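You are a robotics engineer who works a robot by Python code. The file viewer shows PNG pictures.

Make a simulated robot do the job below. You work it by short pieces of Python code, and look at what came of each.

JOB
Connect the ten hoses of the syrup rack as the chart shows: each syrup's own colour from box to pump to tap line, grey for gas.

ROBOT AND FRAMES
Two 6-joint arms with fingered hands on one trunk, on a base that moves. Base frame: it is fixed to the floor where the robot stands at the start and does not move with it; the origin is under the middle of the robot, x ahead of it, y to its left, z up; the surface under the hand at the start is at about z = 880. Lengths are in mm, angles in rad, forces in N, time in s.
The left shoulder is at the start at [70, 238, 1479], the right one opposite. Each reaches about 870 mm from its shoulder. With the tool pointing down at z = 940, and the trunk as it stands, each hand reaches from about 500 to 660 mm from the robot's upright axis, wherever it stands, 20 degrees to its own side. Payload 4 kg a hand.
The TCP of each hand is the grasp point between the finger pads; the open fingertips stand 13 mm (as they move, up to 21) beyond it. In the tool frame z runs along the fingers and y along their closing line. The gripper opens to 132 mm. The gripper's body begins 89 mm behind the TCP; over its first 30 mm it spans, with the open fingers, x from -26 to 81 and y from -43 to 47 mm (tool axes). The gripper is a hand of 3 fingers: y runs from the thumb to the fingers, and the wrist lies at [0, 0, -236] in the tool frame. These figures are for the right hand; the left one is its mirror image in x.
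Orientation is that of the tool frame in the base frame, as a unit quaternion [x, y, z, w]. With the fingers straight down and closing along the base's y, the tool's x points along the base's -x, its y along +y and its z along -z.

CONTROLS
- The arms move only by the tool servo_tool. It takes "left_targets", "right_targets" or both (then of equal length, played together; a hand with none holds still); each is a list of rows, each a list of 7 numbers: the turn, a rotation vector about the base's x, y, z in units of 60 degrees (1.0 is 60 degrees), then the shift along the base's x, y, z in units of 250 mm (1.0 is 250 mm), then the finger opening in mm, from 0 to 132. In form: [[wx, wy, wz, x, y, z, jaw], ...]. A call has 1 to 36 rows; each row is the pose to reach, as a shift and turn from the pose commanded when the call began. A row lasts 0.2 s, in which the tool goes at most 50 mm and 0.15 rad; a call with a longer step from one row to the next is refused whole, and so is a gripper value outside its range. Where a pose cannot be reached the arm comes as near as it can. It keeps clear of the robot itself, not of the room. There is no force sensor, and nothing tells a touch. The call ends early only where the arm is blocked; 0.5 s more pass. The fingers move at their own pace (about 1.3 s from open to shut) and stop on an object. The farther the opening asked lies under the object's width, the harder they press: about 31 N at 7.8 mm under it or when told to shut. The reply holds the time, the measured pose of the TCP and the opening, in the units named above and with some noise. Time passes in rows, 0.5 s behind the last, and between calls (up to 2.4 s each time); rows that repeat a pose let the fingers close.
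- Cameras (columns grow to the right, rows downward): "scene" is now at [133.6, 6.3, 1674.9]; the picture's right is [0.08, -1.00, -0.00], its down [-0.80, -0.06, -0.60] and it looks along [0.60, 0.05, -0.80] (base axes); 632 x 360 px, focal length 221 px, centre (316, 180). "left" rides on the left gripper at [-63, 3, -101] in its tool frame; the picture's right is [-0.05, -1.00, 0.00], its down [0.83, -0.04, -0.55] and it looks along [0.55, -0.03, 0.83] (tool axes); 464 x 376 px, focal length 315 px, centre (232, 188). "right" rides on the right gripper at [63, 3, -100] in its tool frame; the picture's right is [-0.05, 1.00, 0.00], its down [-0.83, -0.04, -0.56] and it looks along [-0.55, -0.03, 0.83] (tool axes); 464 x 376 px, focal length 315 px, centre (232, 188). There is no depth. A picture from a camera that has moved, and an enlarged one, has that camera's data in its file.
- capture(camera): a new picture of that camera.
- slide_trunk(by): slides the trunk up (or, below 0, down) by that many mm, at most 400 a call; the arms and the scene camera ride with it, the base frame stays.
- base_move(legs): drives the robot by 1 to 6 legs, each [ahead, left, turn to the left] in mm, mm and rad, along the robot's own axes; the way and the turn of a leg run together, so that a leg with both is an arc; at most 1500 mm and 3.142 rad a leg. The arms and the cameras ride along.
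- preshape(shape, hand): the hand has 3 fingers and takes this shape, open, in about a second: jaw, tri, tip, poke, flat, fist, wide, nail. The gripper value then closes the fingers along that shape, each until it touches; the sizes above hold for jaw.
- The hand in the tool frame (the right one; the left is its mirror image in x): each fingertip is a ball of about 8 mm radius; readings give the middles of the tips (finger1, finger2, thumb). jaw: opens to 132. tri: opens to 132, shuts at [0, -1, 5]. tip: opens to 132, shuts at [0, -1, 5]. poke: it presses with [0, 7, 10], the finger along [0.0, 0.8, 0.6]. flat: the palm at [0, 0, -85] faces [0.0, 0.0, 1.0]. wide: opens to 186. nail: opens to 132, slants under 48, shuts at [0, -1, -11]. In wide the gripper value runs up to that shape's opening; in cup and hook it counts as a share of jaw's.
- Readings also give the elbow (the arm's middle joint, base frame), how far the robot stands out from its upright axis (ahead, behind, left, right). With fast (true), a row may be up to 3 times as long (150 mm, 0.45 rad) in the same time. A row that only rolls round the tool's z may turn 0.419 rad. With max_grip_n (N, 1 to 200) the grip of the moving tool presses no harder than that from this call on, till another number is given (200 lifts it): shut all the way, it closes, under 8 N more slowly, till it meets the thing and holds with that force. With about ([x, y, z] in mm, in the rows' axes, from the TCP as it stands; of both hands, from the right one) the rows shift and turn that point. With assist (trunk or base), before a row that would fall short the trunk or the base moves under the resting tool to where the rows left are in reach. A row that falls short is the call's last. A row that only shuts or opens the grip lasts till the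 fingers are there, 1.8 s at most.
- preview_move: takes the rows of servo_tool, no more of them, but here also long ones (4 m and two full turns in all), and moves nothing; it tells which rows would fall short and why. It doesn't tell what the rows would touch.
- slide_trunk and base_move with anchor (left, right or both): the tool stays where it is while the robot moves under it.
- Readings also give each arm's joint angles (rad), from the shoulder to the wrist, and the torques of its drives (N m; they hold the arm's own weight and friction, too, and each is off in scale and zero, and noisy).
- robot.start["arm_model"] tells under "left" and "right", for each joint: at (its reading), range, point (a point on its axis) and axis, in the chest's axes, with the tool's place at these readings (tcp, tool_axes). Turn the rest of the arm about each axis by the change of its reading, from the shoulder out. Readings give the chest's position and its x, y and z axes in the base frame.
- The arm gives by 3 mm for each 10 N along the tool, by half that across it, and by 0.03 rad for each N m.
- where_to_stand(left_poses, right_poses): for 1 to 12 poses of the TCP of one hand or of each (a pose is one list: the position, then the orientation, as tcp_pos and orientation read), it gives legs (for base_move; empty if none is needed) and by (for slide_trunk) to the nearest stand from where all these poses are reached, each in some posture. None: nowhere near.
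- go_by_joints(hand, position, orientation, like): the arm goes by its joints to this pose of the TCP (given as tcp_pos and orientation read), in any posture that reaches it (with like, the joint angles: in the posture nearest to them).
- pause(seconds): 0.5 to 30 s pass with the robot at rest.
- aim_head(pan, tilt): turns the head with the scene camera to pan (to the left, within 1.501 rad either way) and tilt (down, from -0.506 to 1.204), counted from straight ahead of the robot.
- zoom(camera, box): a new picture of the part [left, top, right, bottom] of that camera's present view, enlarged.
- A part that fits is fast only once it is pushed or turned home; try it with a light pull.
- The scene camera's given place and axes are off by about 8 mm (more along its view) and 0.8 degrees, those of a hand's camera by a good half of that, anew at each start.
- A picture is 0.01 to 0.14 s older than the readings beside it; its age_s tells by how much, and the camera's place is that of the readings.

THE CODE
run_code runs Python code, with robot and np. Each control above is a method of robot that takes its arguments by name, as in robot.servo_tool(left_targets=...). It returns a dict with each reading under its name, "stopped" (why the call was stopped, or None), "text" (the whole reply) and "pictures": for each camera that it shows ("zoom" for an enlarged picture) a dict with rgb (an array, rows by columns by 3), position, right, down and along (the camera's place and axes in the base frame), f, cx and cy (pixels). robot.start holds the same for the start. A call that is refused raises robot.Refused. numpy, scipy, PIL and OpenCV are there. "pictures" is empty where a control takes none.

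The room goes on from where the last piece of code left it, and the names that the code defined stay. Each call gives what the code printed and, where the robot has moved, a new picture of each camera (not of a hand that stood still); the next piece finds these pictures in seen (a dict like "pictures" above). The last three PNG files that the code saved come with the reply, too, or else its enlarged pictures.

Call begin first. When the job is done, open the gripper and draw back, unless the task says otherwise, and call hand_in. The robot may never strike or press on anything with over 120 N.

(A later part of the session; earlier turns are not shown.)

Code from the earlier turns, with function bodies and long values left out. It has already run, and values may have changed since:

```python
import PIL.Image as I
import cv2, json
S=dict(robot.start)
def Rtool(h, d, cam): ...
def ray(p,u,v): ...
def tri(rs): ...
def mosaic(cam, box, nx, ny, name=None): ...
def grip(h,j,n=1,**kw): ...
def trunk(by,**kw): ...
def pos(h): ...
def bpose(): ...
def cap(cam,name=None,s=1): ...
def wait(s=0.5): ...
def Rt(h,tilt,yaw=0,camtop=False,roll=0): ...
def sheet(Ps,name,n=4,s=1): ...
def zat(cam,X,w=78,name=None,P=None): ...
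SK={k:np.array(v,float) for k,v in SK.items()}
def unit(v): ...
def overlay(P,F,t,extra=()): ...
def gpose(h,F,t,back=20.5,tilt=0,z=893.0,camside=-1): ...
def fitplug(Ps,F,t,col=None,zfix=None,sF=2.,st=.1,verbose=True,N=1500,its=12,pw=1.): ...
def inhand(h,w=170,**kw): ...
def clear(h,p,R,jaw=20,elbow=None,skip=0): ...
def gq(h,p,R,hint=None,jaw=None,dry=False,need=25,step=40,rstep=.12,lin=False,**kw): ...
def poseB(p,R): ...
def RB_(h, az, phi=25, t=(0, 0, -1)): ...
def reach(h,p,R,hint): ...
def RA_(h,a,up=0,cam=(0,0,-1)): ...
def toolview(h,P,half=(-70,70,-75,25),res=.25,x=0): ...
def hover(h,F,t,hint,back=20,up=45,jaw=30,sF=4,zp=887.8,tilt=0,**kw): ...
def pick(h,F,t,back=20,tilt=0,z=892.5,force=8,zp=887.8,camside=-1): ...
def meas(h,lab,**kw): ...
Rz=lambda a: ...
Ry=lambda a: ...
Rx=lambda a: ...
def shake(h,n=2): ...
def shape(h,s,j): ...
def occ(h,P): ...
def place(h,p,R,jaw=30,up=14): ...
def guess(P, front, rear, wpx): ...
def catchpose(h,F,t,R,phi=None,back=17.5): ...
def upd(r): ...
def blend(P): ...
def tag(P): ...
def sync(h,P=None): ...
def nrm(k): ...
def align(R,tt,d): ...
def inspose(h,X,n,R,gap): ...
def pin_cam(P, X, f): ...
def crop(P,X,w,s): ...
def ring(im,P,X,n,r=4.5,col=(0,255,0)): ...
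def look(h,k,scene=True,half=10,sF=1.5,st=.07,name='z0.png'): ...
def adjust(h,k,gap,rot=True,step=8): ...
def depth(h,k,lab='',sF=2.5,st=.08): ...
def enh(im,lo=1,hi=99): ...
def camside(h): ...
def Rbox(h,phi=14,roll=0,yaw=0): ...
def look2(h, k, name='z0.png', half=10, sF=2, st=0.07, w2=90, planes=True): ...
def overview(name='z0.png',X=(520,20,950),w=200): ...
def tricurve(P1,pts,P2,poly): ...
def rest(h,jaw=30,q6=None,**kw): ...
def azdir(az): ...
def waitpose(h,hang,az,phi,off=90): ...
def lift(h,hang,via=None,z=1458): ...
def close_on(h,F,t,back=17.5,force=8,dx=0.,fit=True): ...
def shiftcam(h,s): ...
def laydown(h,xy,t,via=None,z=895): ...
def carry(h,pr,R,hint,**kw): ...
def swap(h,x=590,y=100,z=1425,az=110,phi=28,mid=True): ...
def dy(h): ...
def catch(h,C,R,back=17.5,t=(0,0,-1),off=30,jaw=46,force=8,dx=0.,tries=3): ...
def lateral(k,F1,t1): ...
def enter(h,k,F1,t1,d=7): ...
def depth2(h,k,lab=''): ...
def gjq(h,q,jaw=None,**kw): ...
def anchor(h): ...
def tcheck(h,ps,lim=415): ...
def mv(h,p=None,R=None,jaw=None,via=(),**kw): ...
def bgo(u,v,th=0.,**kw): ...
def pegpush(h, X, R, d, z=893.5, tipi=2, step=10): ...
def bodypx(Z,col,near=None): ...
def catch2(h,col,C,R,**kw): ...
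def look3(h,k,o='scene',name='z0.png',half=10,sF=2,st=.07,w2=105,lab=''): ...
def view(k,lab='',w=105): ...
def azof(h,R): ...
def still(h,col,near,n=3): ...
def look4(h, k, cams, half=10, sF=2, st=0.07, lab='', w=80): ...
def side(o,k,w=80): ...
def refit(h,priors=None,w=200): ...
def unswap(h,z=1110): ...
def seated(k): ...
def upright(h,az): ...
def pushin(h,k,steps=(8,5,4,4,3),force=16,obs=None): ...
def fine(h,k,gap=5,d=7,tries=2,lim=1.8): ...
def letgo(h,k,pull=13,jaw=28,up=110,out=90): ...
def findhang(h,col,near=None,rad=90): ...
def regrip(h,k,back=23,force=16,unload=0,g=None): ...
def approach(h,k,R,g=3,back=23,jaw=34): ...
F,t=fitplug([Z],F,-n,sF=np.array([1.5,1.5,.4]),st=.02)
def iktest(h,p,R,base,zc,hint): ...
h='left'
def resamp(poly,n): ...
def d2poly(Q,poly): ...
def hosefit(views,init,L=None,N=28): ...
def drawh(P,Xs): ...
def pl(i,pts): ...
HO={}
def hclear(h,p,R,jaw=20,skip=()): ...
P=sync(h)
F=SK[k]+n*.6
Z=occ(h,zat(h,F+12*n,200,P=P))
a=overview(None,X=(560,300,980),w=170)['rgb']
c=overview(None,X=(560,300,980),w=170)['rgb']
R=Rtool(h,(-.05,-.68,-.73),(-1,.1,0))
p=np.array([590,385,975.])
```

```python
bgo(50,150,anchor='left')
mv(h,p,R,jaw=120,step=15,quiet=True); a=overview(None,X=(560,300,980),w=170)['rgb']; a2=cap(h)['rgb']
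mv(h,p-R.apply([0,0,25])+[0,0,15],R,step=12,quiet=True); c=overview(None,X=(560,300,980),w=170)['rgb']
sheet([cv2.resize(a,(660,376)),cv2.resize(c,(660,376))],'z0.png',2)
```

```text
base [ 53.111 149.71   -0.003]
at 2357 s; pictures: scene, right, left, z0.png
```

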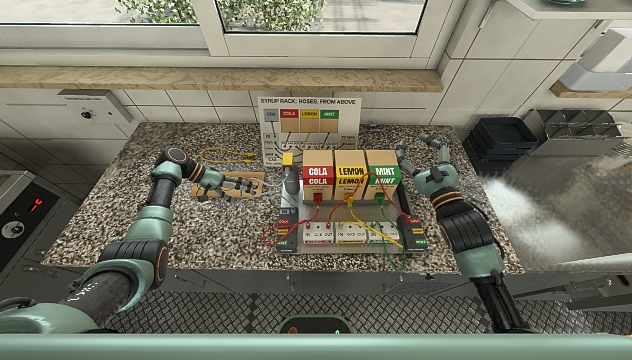

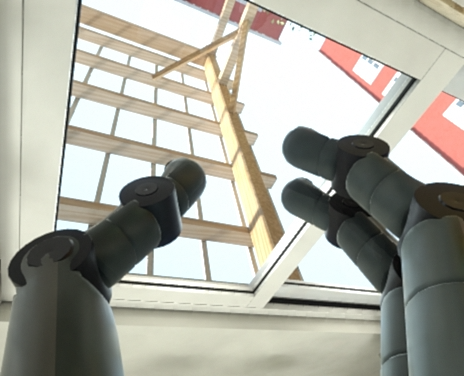

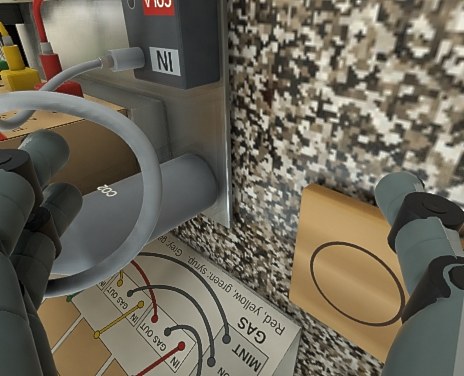

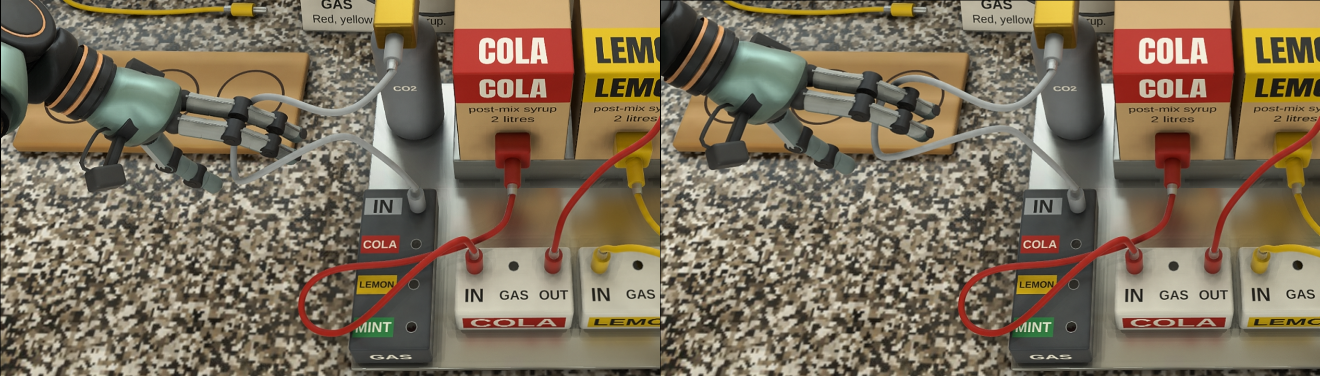

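```python
mv(h,pos(h)+[0,25,35],step=12,quiet=True); a=overview(None,X=(560,300,980),w=170)['rgb']
mv(h,pos(h)+[-10,25,30],step=12,quiet=True); c=overview(None,X=(560,300,980),w=170)['rgb']
sheet([cv2.resize(a,(660,376)),cv2.resize(c,(660,376))],'z0.png',2)
```

```text
at 2361 s; pictures: scene, left, z0.png
```

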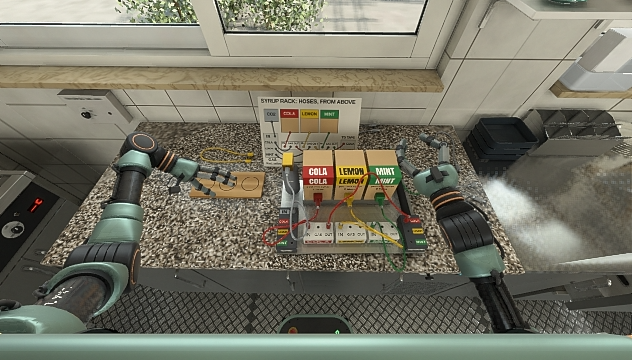

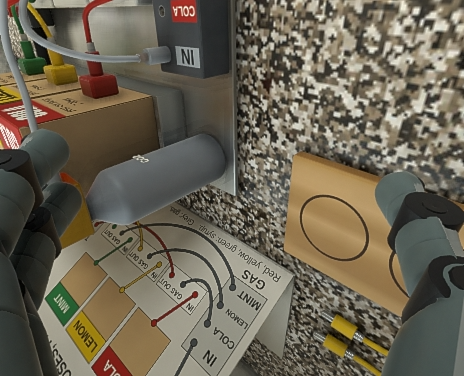

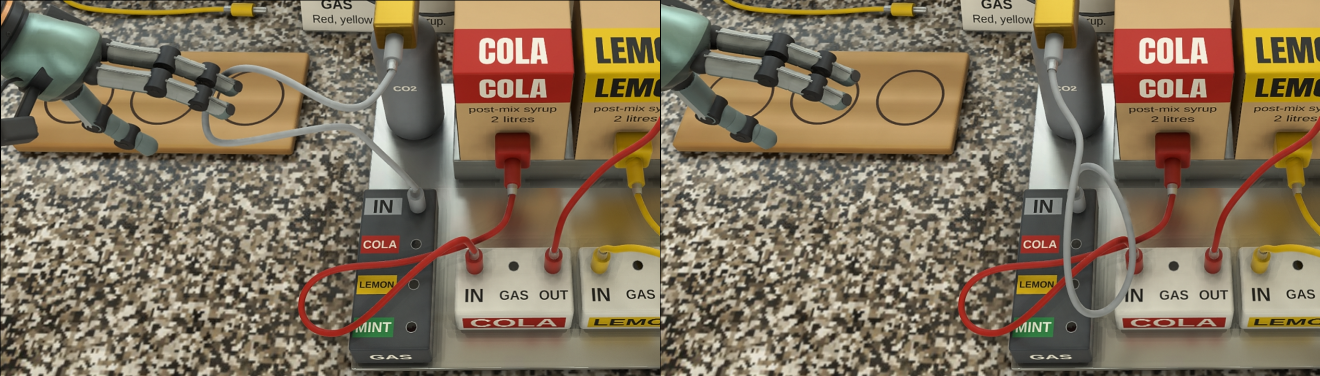

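```python
gq(h,[520,390,1080],RB_(h,118,50),hint=[.4,.2,0,1.3,.8,-1.4,-2.8],jaw=120,lin=True)
VA=[mosaic(h,[0,0,464,376],2,2)]
VA+=[overview(None,X=(520,180,990),w=200)]
I.fromarray(np.hstack([cv2.resize(VA[0]['rgb'],(696,564)),cv2.resize(VA[1]['rgb'],(int(564*VA[1]['rgb'].shape[1]/VA[1]['rgb'].shape[0]),564))])).save('z0.png'); print(VA[1]['rgb'].shape)
```

```text
left [ 520.676  390.887 1080.3  ] q [-0.133  0.681  0.     1.85   1.398 -1.138 -2.611] gap 120.7
(721, 1265, 3)
at 2364 s; pictures: scene, left, z0.png
```

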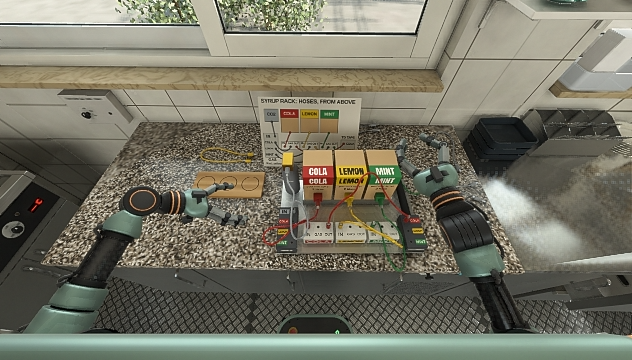

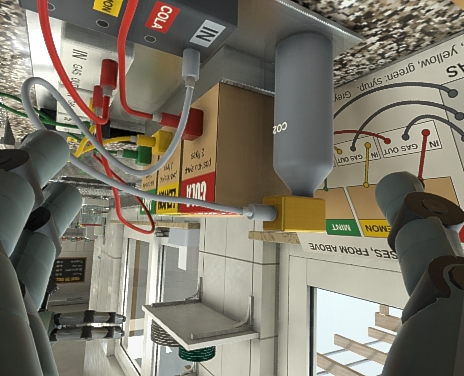

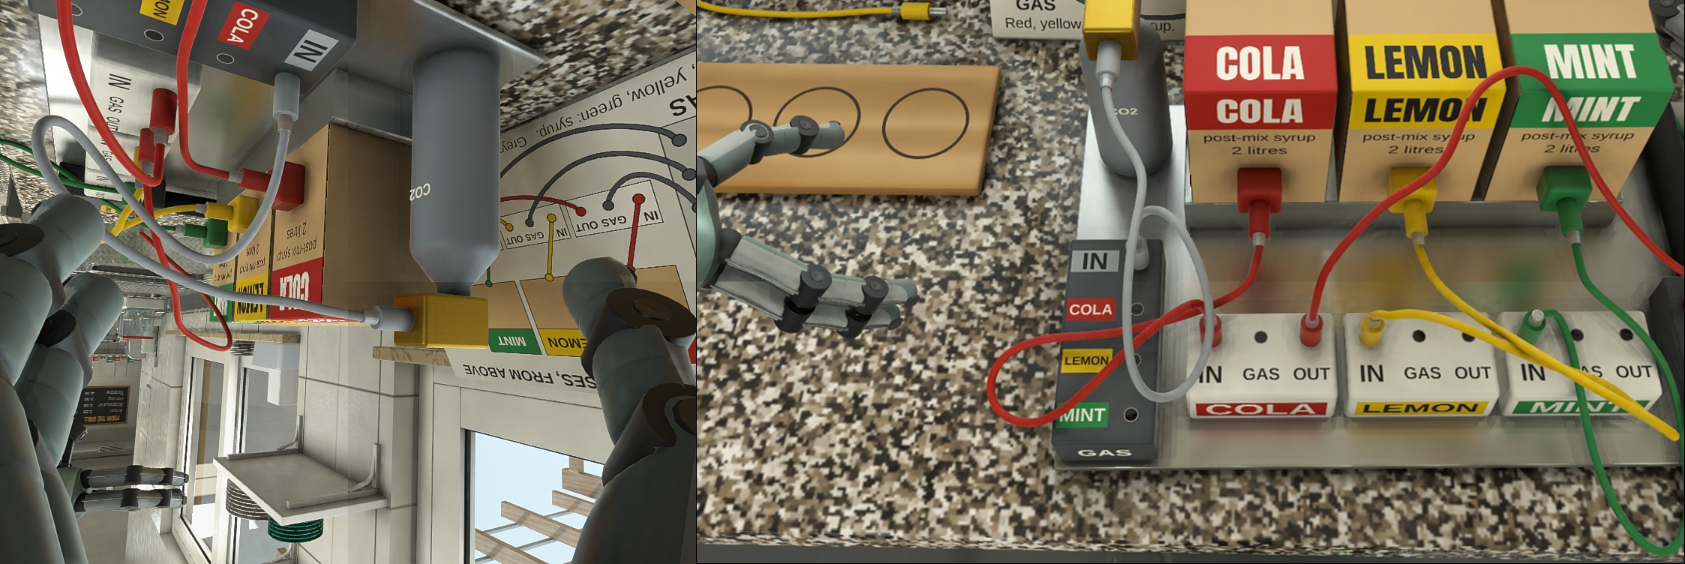

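```python
s1=721/564
def ps(pts): return (VA[1],(np.array(pts,float)-[696,0])*s1)
HO['co2']=hosefit([pl(0,[(285,128),(275,180),(255,230),(222,258),(180,250),(140,210),(100,160),(65,125),(45,120),(37,140),(55,185),(110,245),(170,280),(260,303),(365,316)]),
 ps([(1143,245),(1143,215),(1158,210),(1183,235),(1203,290),(1210,340),(1200,385),(1175,398),(1145,385),(1128,340),(1132,260),(1141,190),(1130,150),(1108,90)])],
 [(567,226,965),(560,215,1020),(530,195,1035),(480,175,1020),(430,185,1000),(420,210,1005),(465,225,1040),(540,225,1065),(621,239,1079)])
print(np.round(HO['co2'][::2]).astype(int).tolist())
for hh,k,azs in (('right','Cgas',(-100,-110,-120,-130,-140)),('left','gC',(90,100,110,120,135))):
  for az in azs:
    for ph in (28,35):
      R=RB_(hh,az,ph); p=SK[k]+[0,0,18]-R.apply([0,2.5,4.5]); print(k,az,ph,clear(hh,p,R,10),clear(hh,p,R,26),hclear(hh,p,R,10))
```

```text
len 482.0 rms 0.8
[[567, 226, 965], [563, 219, 999], [555, 204, 1030], [530, 185, 1044], [504, 172, 1027], [480, 166, 1002], [455, 171, 978], [437, 194, 985], [445, 209, 1016], [469, 215, 1043], [501, 212, 1061], [535, 209, 1068], [571, 216, 1074], [606, 229, 1077]]
Cgas -100 28 (3.6, 'pumps', 0) (3.6, 'pumps', 0) {'co2': (19, 3, [467, 167, 988]), 'rC': (10, 9, [539, 138, 969]), 'rT': (-16, 13, [528, 73, 1052])}
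Cgas -100 35 (2.4, 'pumps', 0) (2.4, 'pumps', 0) {'co2': (21, 3, [467, 167, 988]), 'rC': (12, 8, [527, 147, 964]), 'rT': (-11, 13, [528, 70, 1055])}
Cgas -110 28 (3.6, 'pumps', 0) (3.6, 'pumps', 0) {'co2': (16, 3, [467, 167, 988]), 'rC': (13, 1, [516, 160, 953]), 'rT': (-7, 11, [519, 84, 1027])}
Cgas -110 35 (2.4, 'pumps', 0) (2.4, 'pumps', 0) {'co2': (18, 3, [467, 167, 988]), 'rC': (14, 1, [516, 160, 953]), 'rT': (-4, 11, [517, 85, 1024])}
Cgas -120 28 (3.6, 'pumps', 0) (3.1, 'p_Cin', 1) {'co2': (8, 5, [467, 167, 988]), 'rC': (11, 1, [516, 160, 953]), 'rT': (-12, 11, [517, 85, 1024])}
Cgas -120 35 (2.4, 'pumps', 0) (2.4, 'pumps', 0) {'co2': (13, 5, [464, 168, 986]), 'rC': (12, 1, [516, 160, 953]), 'rT': (-3, 11, [515, 86, 1020])}
Cgas -130 28 (1.4, 'f_Cout', 9) (1.0, 'p_Cin', 1) {'co2': (1, 5, [467, 167, 988]), 'rC': (8, 1, [516, 160, 953]), 'rT': (-7, 11, [515, 86, 1020])}
Cgas -130 35 (-0.8, 'f_Cout', 9) (1.6, 'p_Cin', 1) {'co2': (5, 5, [464, 168, 986]), 'rC': (9, 1, [518, 157, 955]), 'rT': (1, 11, [514, 87, 1017])}
Cgas -140 28 (-3.0, 'f_Cout', 9) (-1.6, 'f_Cout', 9) {'co2': (-6, 5, [470, 167, 991]), 'rC': (6, 1, [518, 157, 955]), 'rT': (-2, 10, [511, 90, 996])}
Cgas -140 35 (-5.2, 'f_Cout', 9) (-3.3, 'f_Cout', 9) {'co2': (-3, 5, [467, 167, 988]), 'rC': (7, 1, [518, 157, 955]), 'rT': (-3, 9, [502, 96, 970])}
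gC 90 28 (1.7, 'f_gIN', 9) (-3.6, 'f_gIN', 9) {'co2': (4, 9, [567, 226, 965]), 'rC': (-9, 2, [500, 242, 951])}
gC 90 35 (2.5, 'gas', 0) (-1.6, 'f_gIN', 9) {'co2': (5, 9, [567, 226, 965]), 'rC': (-11, 2, [499, 246, 951])}
gC 100 28 (3.7, 'gas', 0) (2.3, 'f_gIN', 9) {'co2': (8, 9, [567, 226, 965]), 'rC': (-8, 2, [500, 238, 951])}
gC 100 35 (2.5, 'gas', 0) (2.4, 'p_gIN', 8) {'co2': (10, 9, [567, 226, 965]), 'rC': (-10, 2, [500, 242, 951])}
gC 110 28 (3.7, 'gas', 0) (3.5, 'p_gIN', 8) {'co2': (13, 9, [567, 226, 965]), 'rC': (-8, 5, [470, 214, 997])}
gC 110 35 (2.5, 'gas', 0) (2.5, 'gas', 0) {'co2': (15, 9, [567, 226, 965]), 'rC': (-7, 2, [501, 234, 951])}
gC 120 28 (3.7, 'gas', 0) (3.7, 'gas', 0) {'co2': (9, 7, [466, 215, 1040]), 'rC': (-6, 5, [473, 213, 1000])}
gC 120 35 (2.5, 'gas', 0) (2.5, 'gas', 0) {'co2': (14, 7, [463, 215, 1037]), 'rC': (-8, 5, [470, 214, 997])}
gC 135 28 (3.7, 'gas', 0) (3.7, 'gas', 0) {'co2': (6, 12, [475, 214, 1047]), 'rC': (-5, 5, [485, 196, 1003])}
gC 135 35 (2.5, 'gas', 0) (2.5, 'gas', 0) {'co2': (5, 7, [460, 214, 1034]), 'rC': (-4, 2, [503, 223, 951])}
at 2364 s; pictures: none, as the robot has not moved
```

```python
mv(h,[480,390,1180],RB_(h,130,50),jaw=30,quiet=True)
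rest('left',quiet=True)
bgo(70,-700)
p,R=gpose('left',[724,-551,887.8],[.25,-.97,0],back=21.5,z=877,camside=1)
for zc in (1480,1400,1330):
    print(zc,iktest('left',p,R,(85,-710,0),zc,[.3,0,0,1.3,0,-1.5,0]),iktest('left',p,R,(85,-710,-.15),zc,[.3,0,0,1.3,0,-1.5,0]))
print(S['stands out'])
```

```text
Traceback (most recent call last):
  File "code291", line 1, in <module>
    mv(h,[480,390,1180],RB_(h,130,50),jaw=30,quiet=True)
    ~~^^^^^^^^^^^^^^^^^^^^^^^^^^^^^^^^^^^^^^^^^^^^^^^^^^
  File "code125", line 14, in mv
    tcheck(h,[np.array(w[0],float) for w in list(via)+[(p,)] if w[0] is not None]+[pos(h)]); return _mv0(h,p,R,jaw,via=via,**kw)
                                                                                                    ~~~~^^^^^^^^^^^^^^^^^^^^^^^^
  File "code19", line 38, in mv
    if 'every row is in reach' not in t: raise Short(t.split('\n')[0])
                                         ^^^^^^^^^^^^^^^^^^^^^^^^^^^^^
Short: left hand would fall short: row 3 (row 3: the arm can't take that pose from this posture; short by 11.0 mm and 0.017 rad; the last pose is in reach with the trunk moved by -350.0 mm; with assist the robot looks for a place from which the rows are in reach)
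at 2364 s; pictures: scene
```

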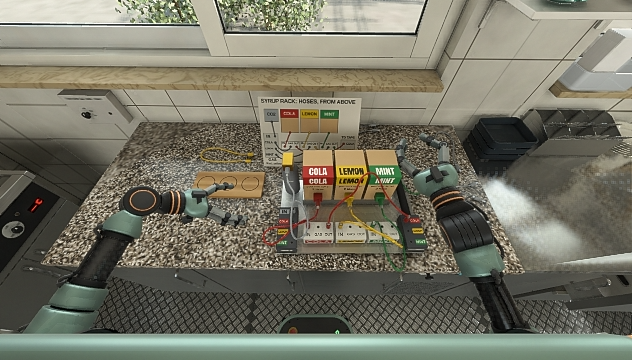

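```python
rest('left',quiet=True)
bgo(70,-700)
p,R=gpose('left',[724,-551,887.8],[.25,-.97,0],back=21.5,z=877,camside=1)
for zc in (1480,1400,1330):
    print(zc,iktest('left',p,R,(85,-710,0),zc,[.3,0,0,1.3,0,-1.5,0]),iktest('left',p,R,(85,-710,-.15),zc,[.3,0,0,1.3,0,-1.5,0]))
print(S['stands out'])
```

```text
base [  68.228 -679.434   -0.006] 
1480 (array([ 0.88, -0.09,  0.  ,  0.19, -0.07, -0.98,  0.35]), np.float64(28.5), array([ 417., -498., 1301.])) (array([ 0.87,  0.05,  0.  ,  0.19,  0.03, -1.04,  0.35]), np.float64(6.6), array([ 450., -506., 1297.]))
1400 (array([ 0.97, -0.1 ,  0.  ,  0.25, -0.06, -1.23,  0.35]), np.float64(0.0), array([ 432., -500., 1246.])) (array([ 0.66,  0.05,  0.  ,  0.83,  0.04, -1.5 ,  0.36]), np.float64(0.0), array([ 408., -497., 1167.]))
1330 (array([ 0.81, -0.11,  0.  ,  0.79, -0.08, -1.6 ,  0.33]), np.float64(0.0), array([ 403., -504., 1133.])) (array([ 0.65,  0.06,  0.  ,  1.08,  0.05, -1.73,  0.37]), np.float64(0.0), array([ 404., -494., 1093.]))
[551.0, 255.0, 444.0, 445.0]
at 2371 s; pictures: scene, right, left
```

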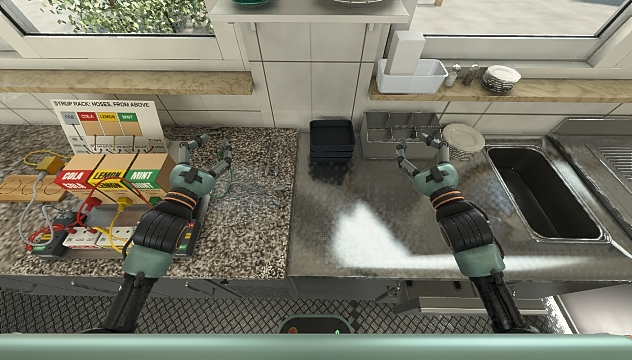

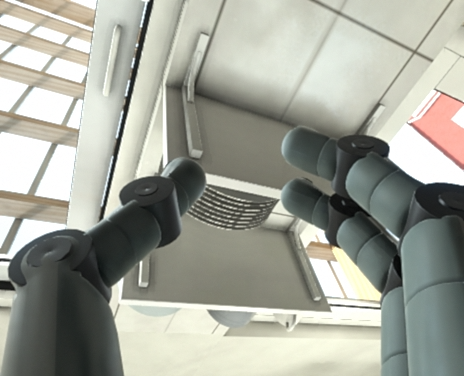

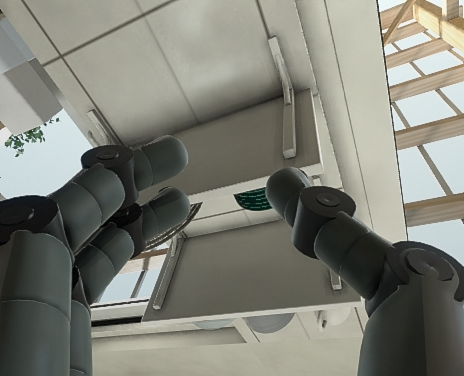

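```python
print(iktest('left',p,R,bpose(),1340,[.3,0,0,1.3,0,-1.5,0]))
trunk(-140); print(S['right_elbow'],pos('right'),pos('left'))
h='left'; shape(h,'nail',29)
gq(h,p+[0,0,110],R,hint=[.8,-.1,0,1,0,-1.6,.33],jaw=29,lin=True,need=15)
mv(h,p+[0,0,45],R,step=20)
P=sync(h); F0=np.array([724,-551,887.8]); Z=occ(h,zat(h,F0-10*unit([.25,-.97,0]),170,P=P))
F,t=fitplug([Z],F0,[.25,-.97,0],zfix=887.8,sF=4,st=.12)
sheet([overlay(Z,F,t)],'z0.png',1)
```

```text
(array([ 0.95, -0.15,  0.  ,  0.49, -0.09, -1.45,  0.39]), np.float64(0.0), array([ 412., -487., 1182.]))
chest [179.3, -658.7, 1342.0] None
[236.3, -1030.7, 1063.4] [ 597.104 -932.136 1142.7  ] [ 598.559 -430.867 1141.7  ]
Traceback (most recent call last):
  File "code293", line 4, in <module>
    gq(h,p+[0,0,110],R,hint=[.8,-.1,0,1,0,-1.6,.33],jaw=29,lin=True,need=15)
    ~~^^^^^^^^^^^^^^^^^^^^^^^^^^^^^^^^^^^^^^^^^^^^^^^^^^^^^^^^^^^^^^^^^^^^^^
  File "code31", line 51, in gq
    return mv(h,via=[(a,b,j) for a,b,_ in W[:-1]],p=p,R=R,jaw=j,step=49,rstep=.149,**kw)
  File "code125", line 14, in mv
    tcheck(h,[np.array(w[0],float) for w in list(via)+[(p,)] if w[0] is not None]+[pos(h)]); return _mv0(h,p,R,jaw,via=via,**kw)
                                                                                                    ~~~~^^^^^^^^^^^^^^^^^^^^^^^^
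  File "code19", line 38, in mv
    if 'every row is in reach' not in t: raise Short(t.split('\n')[0])
                                         ^^^^^^^^^^^^^^^^^^^^^^^^^^^^^
Short: left hand would fall short: row 7, 8, 9, 10, 11, 12, 13, 14, 15, 16, 17, 18, 19, 20, 21, 22, 23, 24, 25 (row 7: the arm would meet the robot's body; short by 8.0 mm and 0.105 rad; another posture of the arm reaches the last pose; with assist the robot looks for a place from which the rows are in reach)
at 2377 s; pictures: scene, right, left
```

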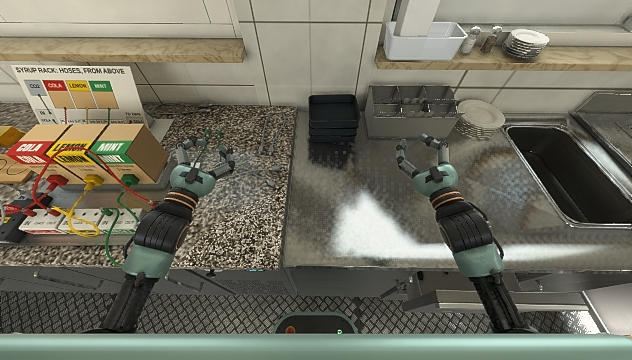

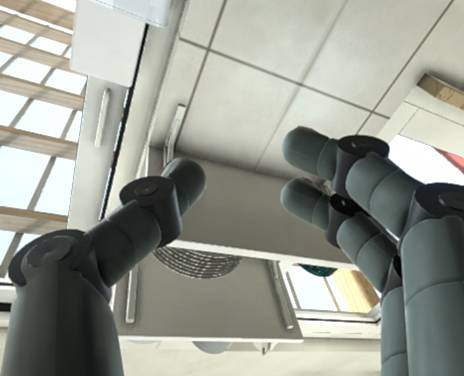

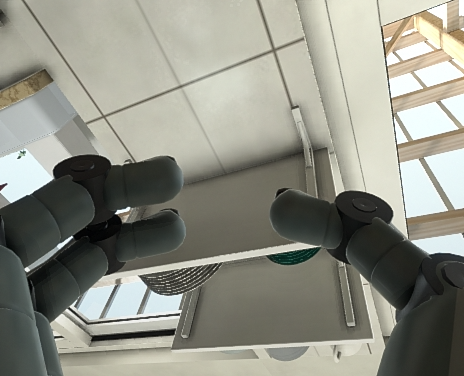

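```python
bgo(72,-690,-.1)
print(reach(h,p,R,[.8,0,0,1,0,-1.6,.33]),reach(h,p+[0,0,45],R,[.8,0,0,1,0,-1.6,.33]))
gq(h,p+[-20,70,90],R,hint=[.8,.1,0,1,0,-1.6,.33],jaw=29,need=15)
mv(h,p+[0,0,45],R,step=20)
P=sync(h); F0=np.array([724,-551,887.8]); Z=occ(h,zat(h,F0-10*unit([.25,-.97,0]),170,P=P))
F,t=fitplug([Z],F0,[.25,-.97,0],zfix=887.8,sF=4,st=.12)
sheet([overlay(Z,F,t)],'z0.png',1)
```

```text
base [  72.093 -687.884   -0.097] 
('OK', array([ 0.764, -0.028,  0.   ,  0.84 , -0.019, -1.604,  0.369])) ('OK', array([ 0.766, -0.03 ,  0.   ,  0.978, -0.021, -1.745,  0.367]))
left [ 697.597 -457.698  967.6  ] q [ 0.691  0.12   0.     1.257  0.099 -1.953  0.309] gap 30.6
left [ 718.634 -532.266  922.9  ] q [ 0.757 -0.035  0.     1.004 -0.026 -1.759  0.375] gap 30.6
plug F [ 719.736 -547.257  887.538] t [ 0.33  -0.944 -0.   ] score 43.8
at 2386 s; pictures: scene, right, left, z0.png
```

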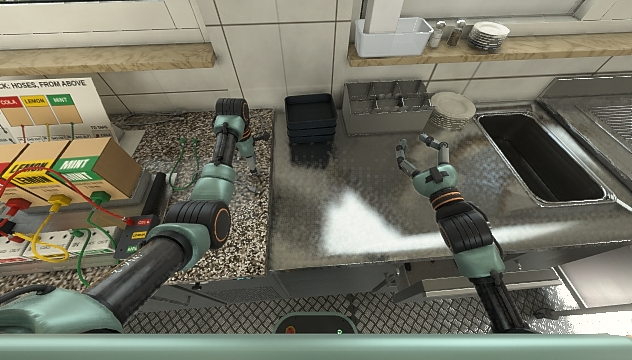

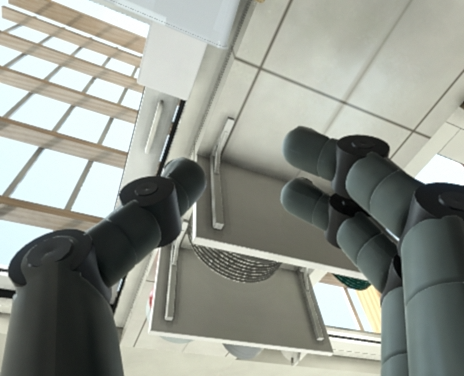

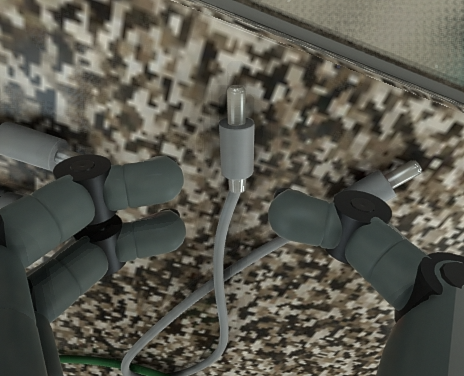

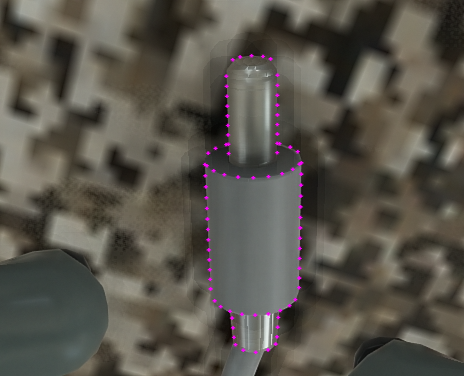

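```python
im=pick(h,F,t,back=21.5,z=877,force=5,camside=1)
mv(h,pos(h)+[0,0,30],step=8)
print(S[h+'_fingertips'])
sheet([im,inhand(h,w=200)],'z0.png',2)
```

```text
plug F [ 720.86  -547.137  887.739] t [ 0.331 -0.944 -0.009] score 44.8
down [ 714.272 -527.234  877.959] want [ 713.749 -526.847  877.   ]
gap 10.6 [[-12.4, 12.0, -10.7], [12.1, 11.7, -10.6], [-0.8, -17.0, -11.7]]
left [ 714.03  -527.039  905.8  ] q [ 0.726 -0.024  0.     1.004 -0.012 -1.728  0.449] gap 10.0
[[-12.4, 12.0, -10.7], [12.1, 11.7, -10.6], [0.4, -16.4, -12.3]]
left in hand [-20.826  -3.58  -10.034] [-0.995 -0.1    0.029] world [ 717.696 -548.439  915.521] [ 0.234 -0.972 -0.024] score 32.4
at 2391 s; pictures: scene, left, z0.png
```

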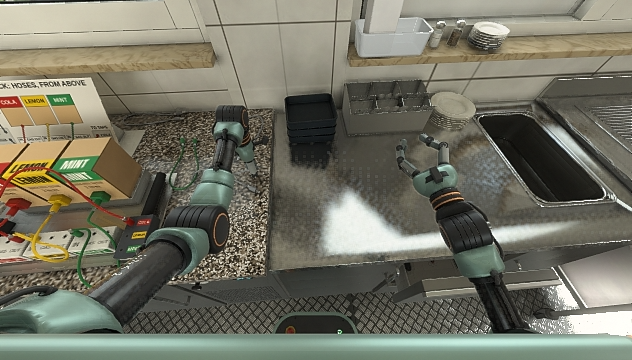

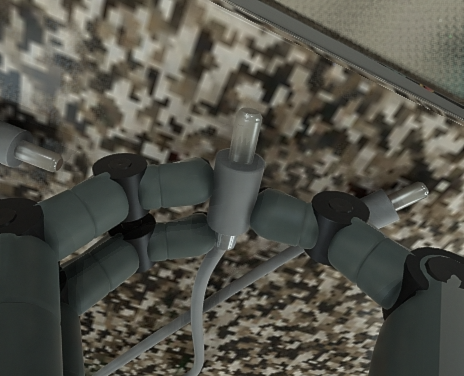

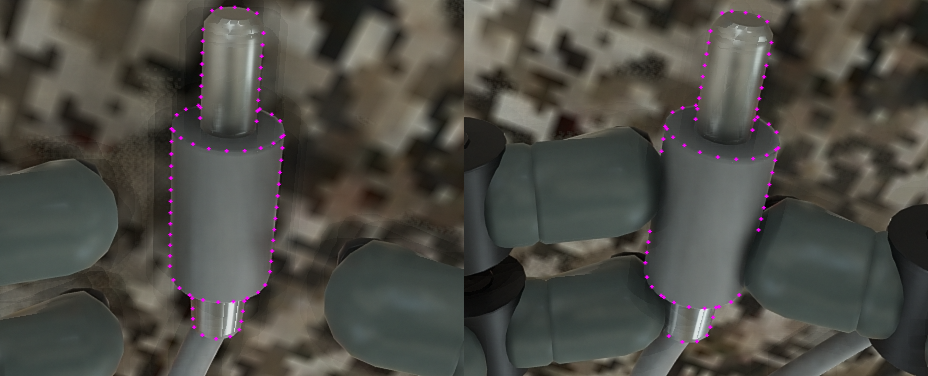

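```python
def ovw(X,w=170): return cv2.resize(overview(None,X=X,w=w)['rgb'],(660,376))
R1=Rtool(h,(0,-.7,-.7),(0,-.7,.7))
gq(h,[690,-490,1010],R1,hint=[.6,.2,0,1.3,.8,-1.6,.5],step=20,lin=True,need=5); a=ovw((720,-400,900))
trunk(138); b=ovw((720,-400,950))
sheet([a,b],'z0.png',2); print(S[h+'_fingertips'])
```

```text
left [ 690.532 -487.949 1011.1  ] q [ 0.646  0.41   0.     1.157  1.147 -1.796  0.133] gap 10.0
chest [186.8, -668.2, 1479.7] None
[[-11.9, 10.5, -10.1], [12.0, 8.8, -12.4], [-0.4, -14.7, -12.4]]
at 2396 s; pictures: scene, right, left, z0.png
```

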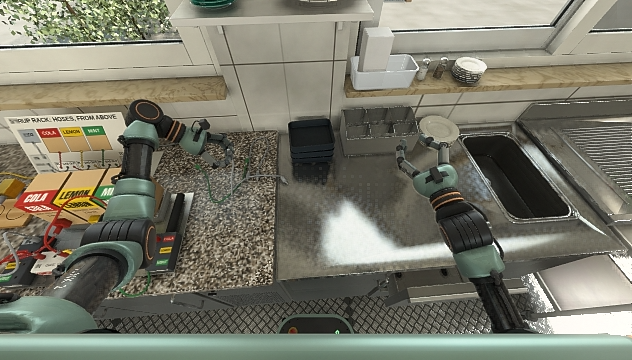

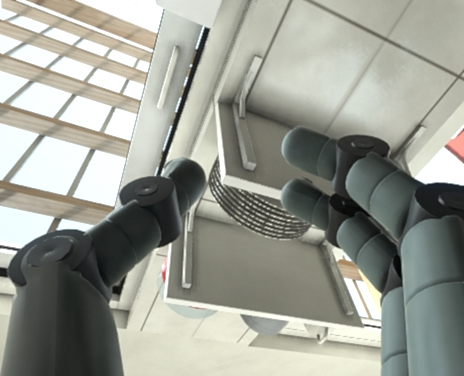

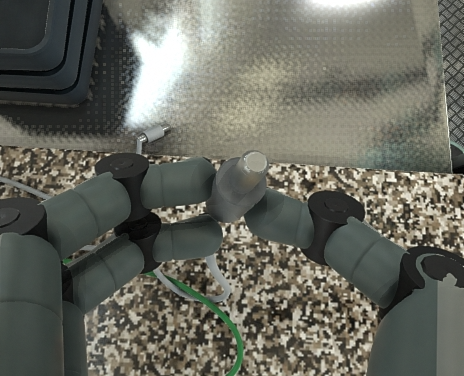

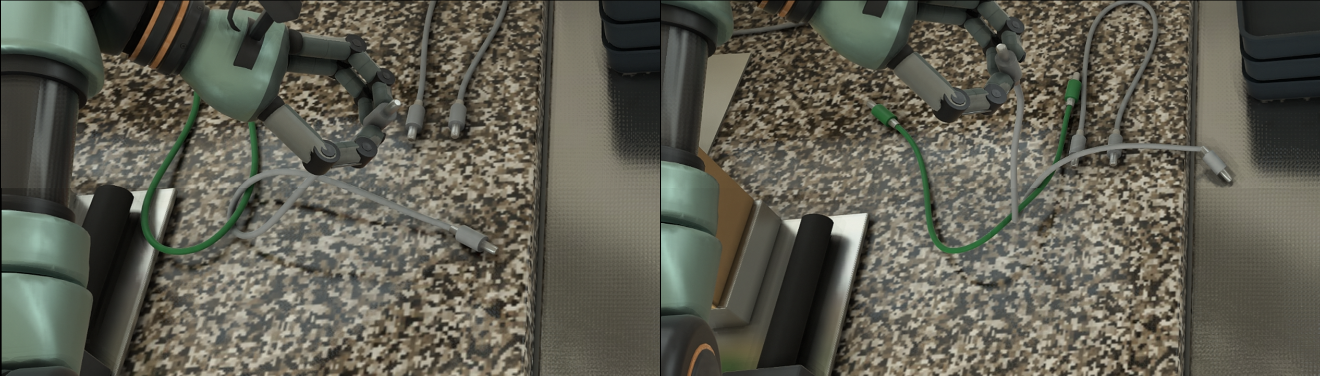

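```python
R2=Rtool(h,(0,-1,-.15),(0,0,1))
gq(h,[670,-470,1200],R2,hint=[.6,.3,0,1.3,1.3,-1.6,.5],step=15,lin=True,need=5); a=ovw((720,-430,950)); print(S[h+'_fingertips']); c=cap(h)['rgb']
mv(h,[660,-450,1270],step=15); b=ovw((720,-430,950))
sheet([a,b],'z0.png',2); print(S[h+'_fingertips'])
```

```text
left [ 670.094 -470.049 1200.   ] q [ 0.604  0.522  0.     0.881  1.841 -1.787 -0.049] gap 7.5
[[-11.9, 10.5, -10.1], [12.0, 8.8, -12.4], [-0.4, -14.7, -12.4]]
left [ 658.666 -449.796 1270.7  ] q [ 0.578  0.628  0.     1.087  1.976 -1.772  0.145] gap 7.6
[[-12.7, 11.2, -11.7], [12.2, 7.3, -11.9], [-0.4, -14.7, -12.4]]
at 2402 s; pictures: scene, left, z0.png
```

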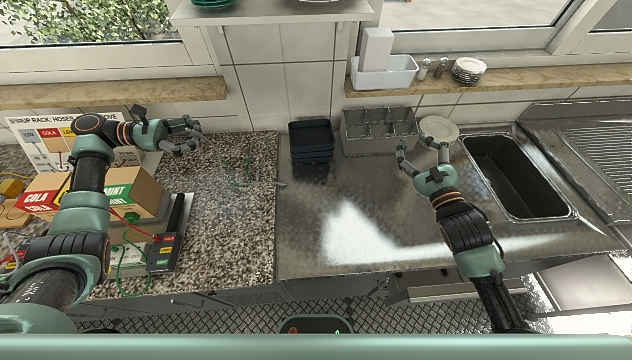

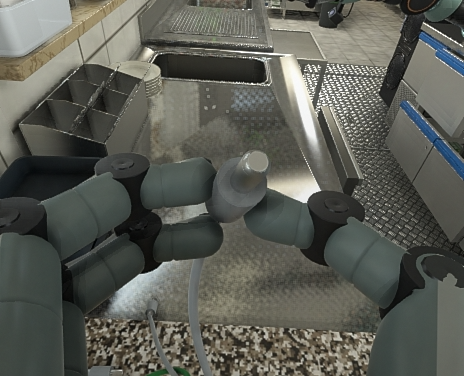

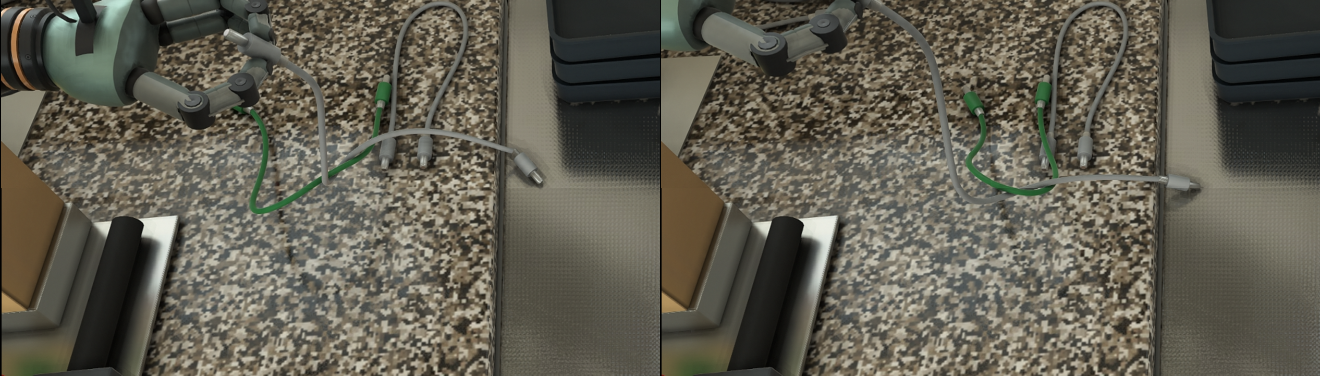

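```python
R2=Rtool(h,(0,-1,0),(0,0,1))
mv(h,[640,-440,1340],R2,step=14); a=ovw((720,-430,950),200); print(S[h+'_fingertips'])
mv(h,[625,-440,1410],step=14); b=ovw((720,-430,950),200)
sheet([a,b],'z0.png',2); print(S[h+'_fingertips'])
```

```text
left [ 639.117 -441.168 1341.4  ] q [ 0.527  0.716  0.     1.22   2.232 -1.707  0.253] gap 7.6
[[-12.7, 11.2, -11.7], [12.2, 7.3, -11.9], [-0.4, -14.7, -12.4]]
left [ 625.571 -439.115 1411.5  ] q [ 0.552  0.81   0.     1.368  2.332 -1.63   0.407] gap 7.6
[[-12.7, 11.2, -11.7], [12.2, 7.3, -11.9], [-0.4, -14.7, -12.4]]
at 2409 s; pictures: scene, left, z0.png
```

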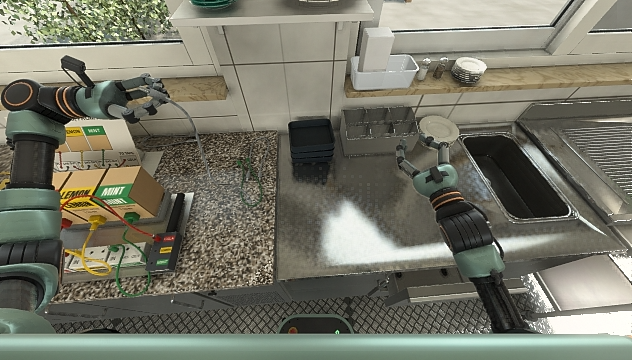

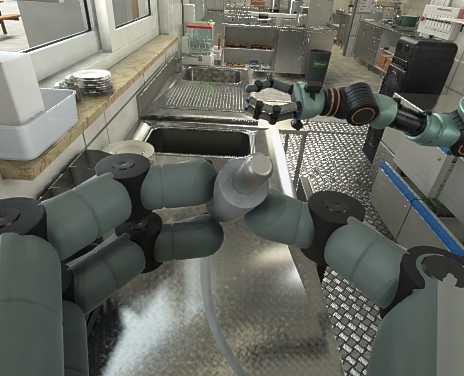

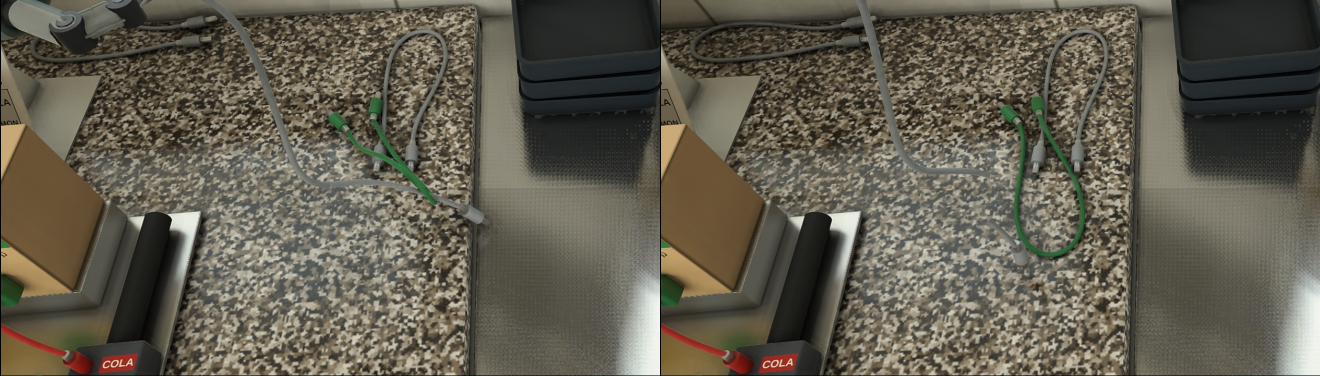

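```python
mv(h,[600,-440,1430],step=14)
bgo(30,-530,0,anchor='left')
mv(h,[590,-440,1462],R2,step=10); print(S[h+'_fingertips'])
o='right'
if S[o+'_shape']!='jaw': shape(o,'jaw',46)
pw,Rw=waitpose(o,[600,-490],-112,28,off=125)
gq(o,pw,Rw,hint=[.3,0,0,1.4,.5,-1.5,-2.7],jaw=46,lin=True,quiet=True)
wait(1); a=ovw((600,-470,1000),200); I.fromarray(a).save('z0.png')
```

```text
left [ 599.382 -439.925 1427.3  ] q [ 0.461  0.918  0.     1.499  2.449 -1.541  0.415] gap 6.7
base [  32.417 -535.295   -0.001] 
left [ 588.893 -440.206 1462.8  ] q [ 0.742  0.267  0.     1.573  1.831 -1.567  0.742] gap 6.6
[[-11.9, 11.0, -9.3], [12.2, 9.7, -12.1], [-0.4, -14.7, -12.4]]
Traceback (most recent call last):
  File "code299", line 7, in <module>
    gq(o,pw,Rw,hint=[.3,0,0,1.4,.5,-1.5,-2.7],jaw=46,lin=True,quiet=True)
    ~~^^^^^^^^^^^^^^^^^^^^^^^^^^^^^^^^^^^^^^^^^^^^^^^^^^^^^^^^^^^^^^^^^^^
  File "code31", line 51, in gq
    return mv(h,via=[(a,b,j) for a,b,_ in W[:-1]],p=p,R=R,jaw=j,step=49,rstep=.149,**kw)
  File "code125", line 14, in mv
    tcheck(h,[np.array(w[0],float) for w in list(via)+[(p,)] if w[0] is not None]+[pos(h)]); return _mv0(h,p,R,jaw,via=via,**kw)
                                                                                                    ~~~~^^^^^^^^^^^^^^^^^^^^^^^^
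  File "code19", line 38, in mv
    if 'every row is in reach' not in t: raise Short(t.split('\n')[0])
                                         ^^^^^^^^^^^^^^^^^^^^^^^^^^^^^
Short: right hand would fall short: row 4, 5, 6, 7, 8, 9, 10, 11, 12, 13, 14, 15, 16 (row 4: the arm would meet the robot's body; short by 7.0 mm and 0.035 rad; another posture of the arm reaches the last pose; with assist the robot looks for a place from which the rows are in reach)
at 2422 s; pictures: scene, right, left
```

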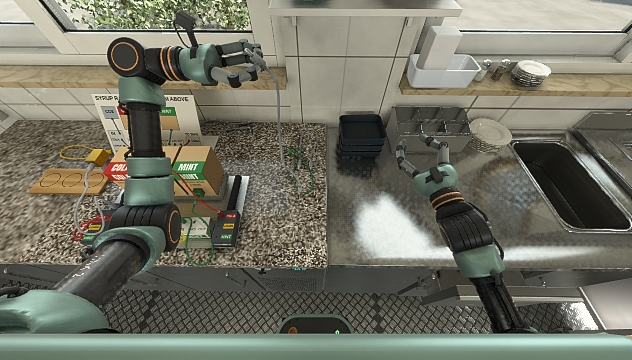

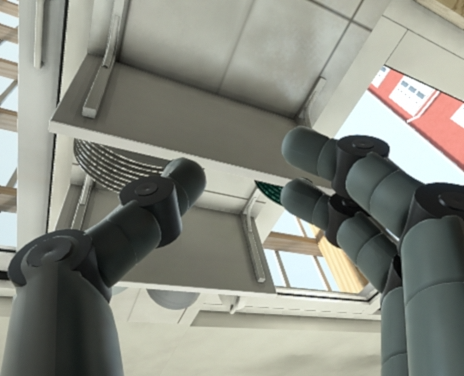

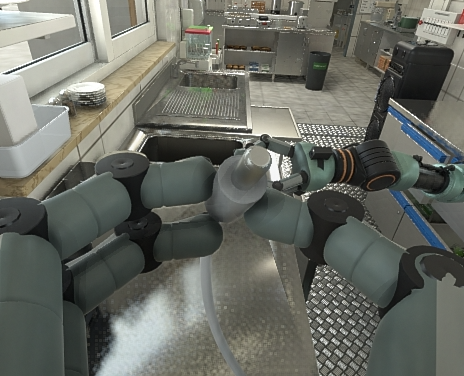

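```python
bgo(20,-385,0,anchor='left')
print(pos('left'),S['left_fingertips'])
gq(o,pw,Rw,hint=[.3,0,0,1.4,.5,-1.5,-2.7],jaw=46,lin=True,quiet=True)
wait(1); a=ovw((600,-470,1000),200); I.fromarray(a).save('z0.png')
```

```text
base [  16.759 -374.844   -0.003] 
[ 587.627 -436.244 1462.9  ] [[-11.9, 11.0, -9.3], [12.2, 9.7, -12.1], [-0.4, -14.7, -12.4]]
at 2432 s; pictures: scene, right, left, z0.png
```

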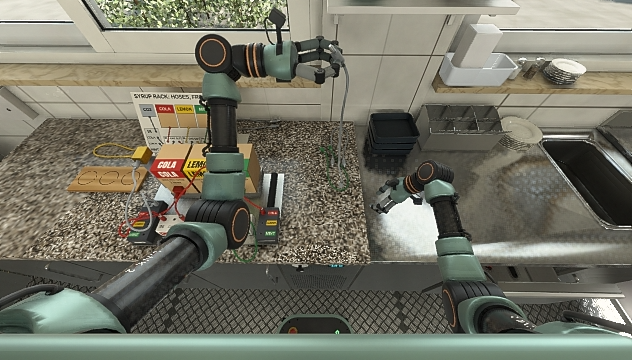

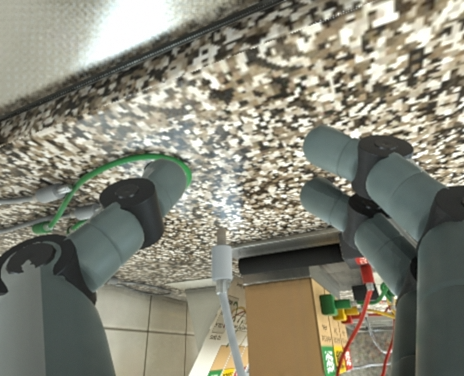

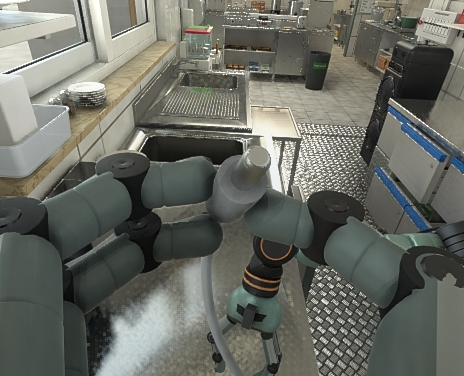

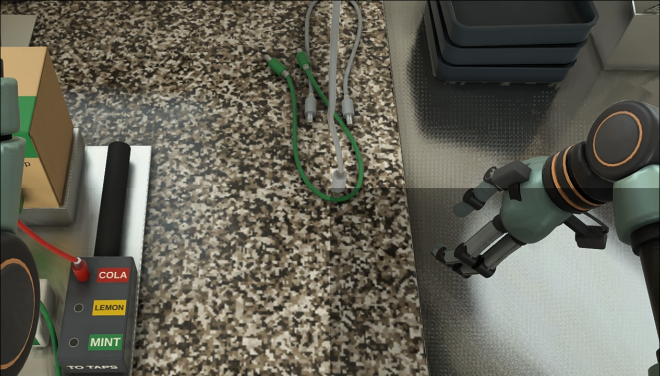

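```python
def greyfit(h,C,t=(0,0,-1),sF=3,st=.12,w=None,P=None):
    P=sync(h) if P is None else P; d=(C-P['position'])@P['along']; w=w or float(np.clip(315*90/d,80,220))
    Z=occ(h,zat(h,C,w,P=P)); t=unit(t); F,t=fitplug([Z],C+13*t,t,sF=sF,st=st,N=2000,verbose=False); print('C',F-13*t,'t',t,'score',round(fitplug.score,1)); return F-13*t,t,overlay(Z,F,t)
P=sync(o); M=overview(None,X=(600,-470,1000),w=200); s=M['rgb'].shape[1]/660
C,e=tri([ray(P,222,263),ray(M,338*s,181*s)]); print(C,e)
ims=[]
for i in range(3):
    C1,t1,im=greyfit(o,C,sF=3.5); ims.append(im); wait(.5)
sheet(ims,'z0.png',3)
```

```text
[ 623.704 -482.195  978.013] [0.37, 0.37]
C [ 623.892 -481.555  978.502] t [ 0.004  0.006 -1.   ] score 31.6
C [ 623.991 -481.648  978.49 ] t [ 0.005  0.008 -1.   ] score 31.8
C [ 624.045 -481.583  978.435] t [ 0.005  0.008 -1.   ] score 32.1
at 2434 s; pictures: scene, left, z0.png
```

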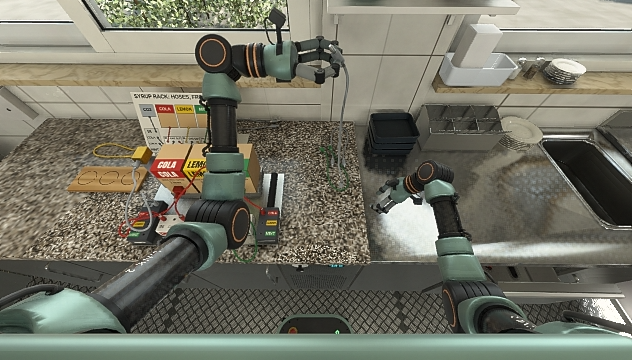

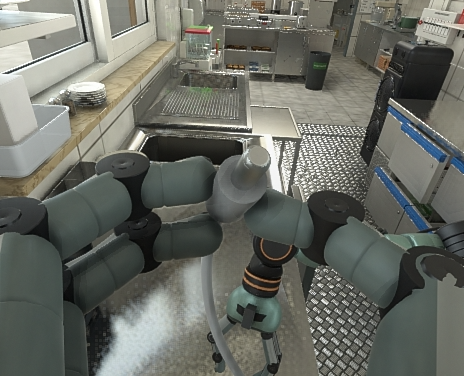

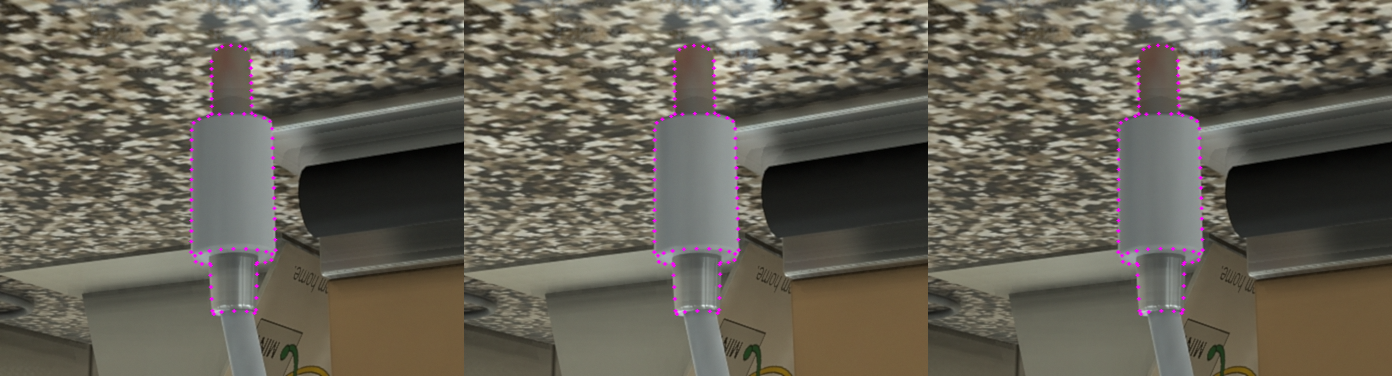

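```python
R=RB_(o,-112,33)
catch(o,C1,R,off=35)
```

```text
plug F [ 624.192 -481.273  966.307] t [ 0.012  0.027 -1.   ] score 37.1
plug F [ 624.28  -480.663  965.401] t [-0.003 -0.015 -1.   ] score 34.2
 move [ 0.212  2.776 -1.778] t in tool [ 0.557 -0.003  0.831]
plug F [ 625.089 -479.902  965.448] t [-0.008 -0.026 -1.   ] score 34.7
 move [ 0.627 -0.767  0.254] t in tool [ 0.567 -0.002  0.824]
 try 0 dx 0.0 dy 2.4 7.2 [[11.7, 12.1, 6.6], [-12.4, 9.7, 4.9], [-0.2, -12.7, 3.9]]
right in hand [ 7.968 -0.852 20.36 ] [ 0.431 -0.174  0.885] world [ 628.113 -479.339  966.226] [ 0.206  0.043 -0.978] score 23.6
at 2441 s; pictures: scene, right, z0.png
```

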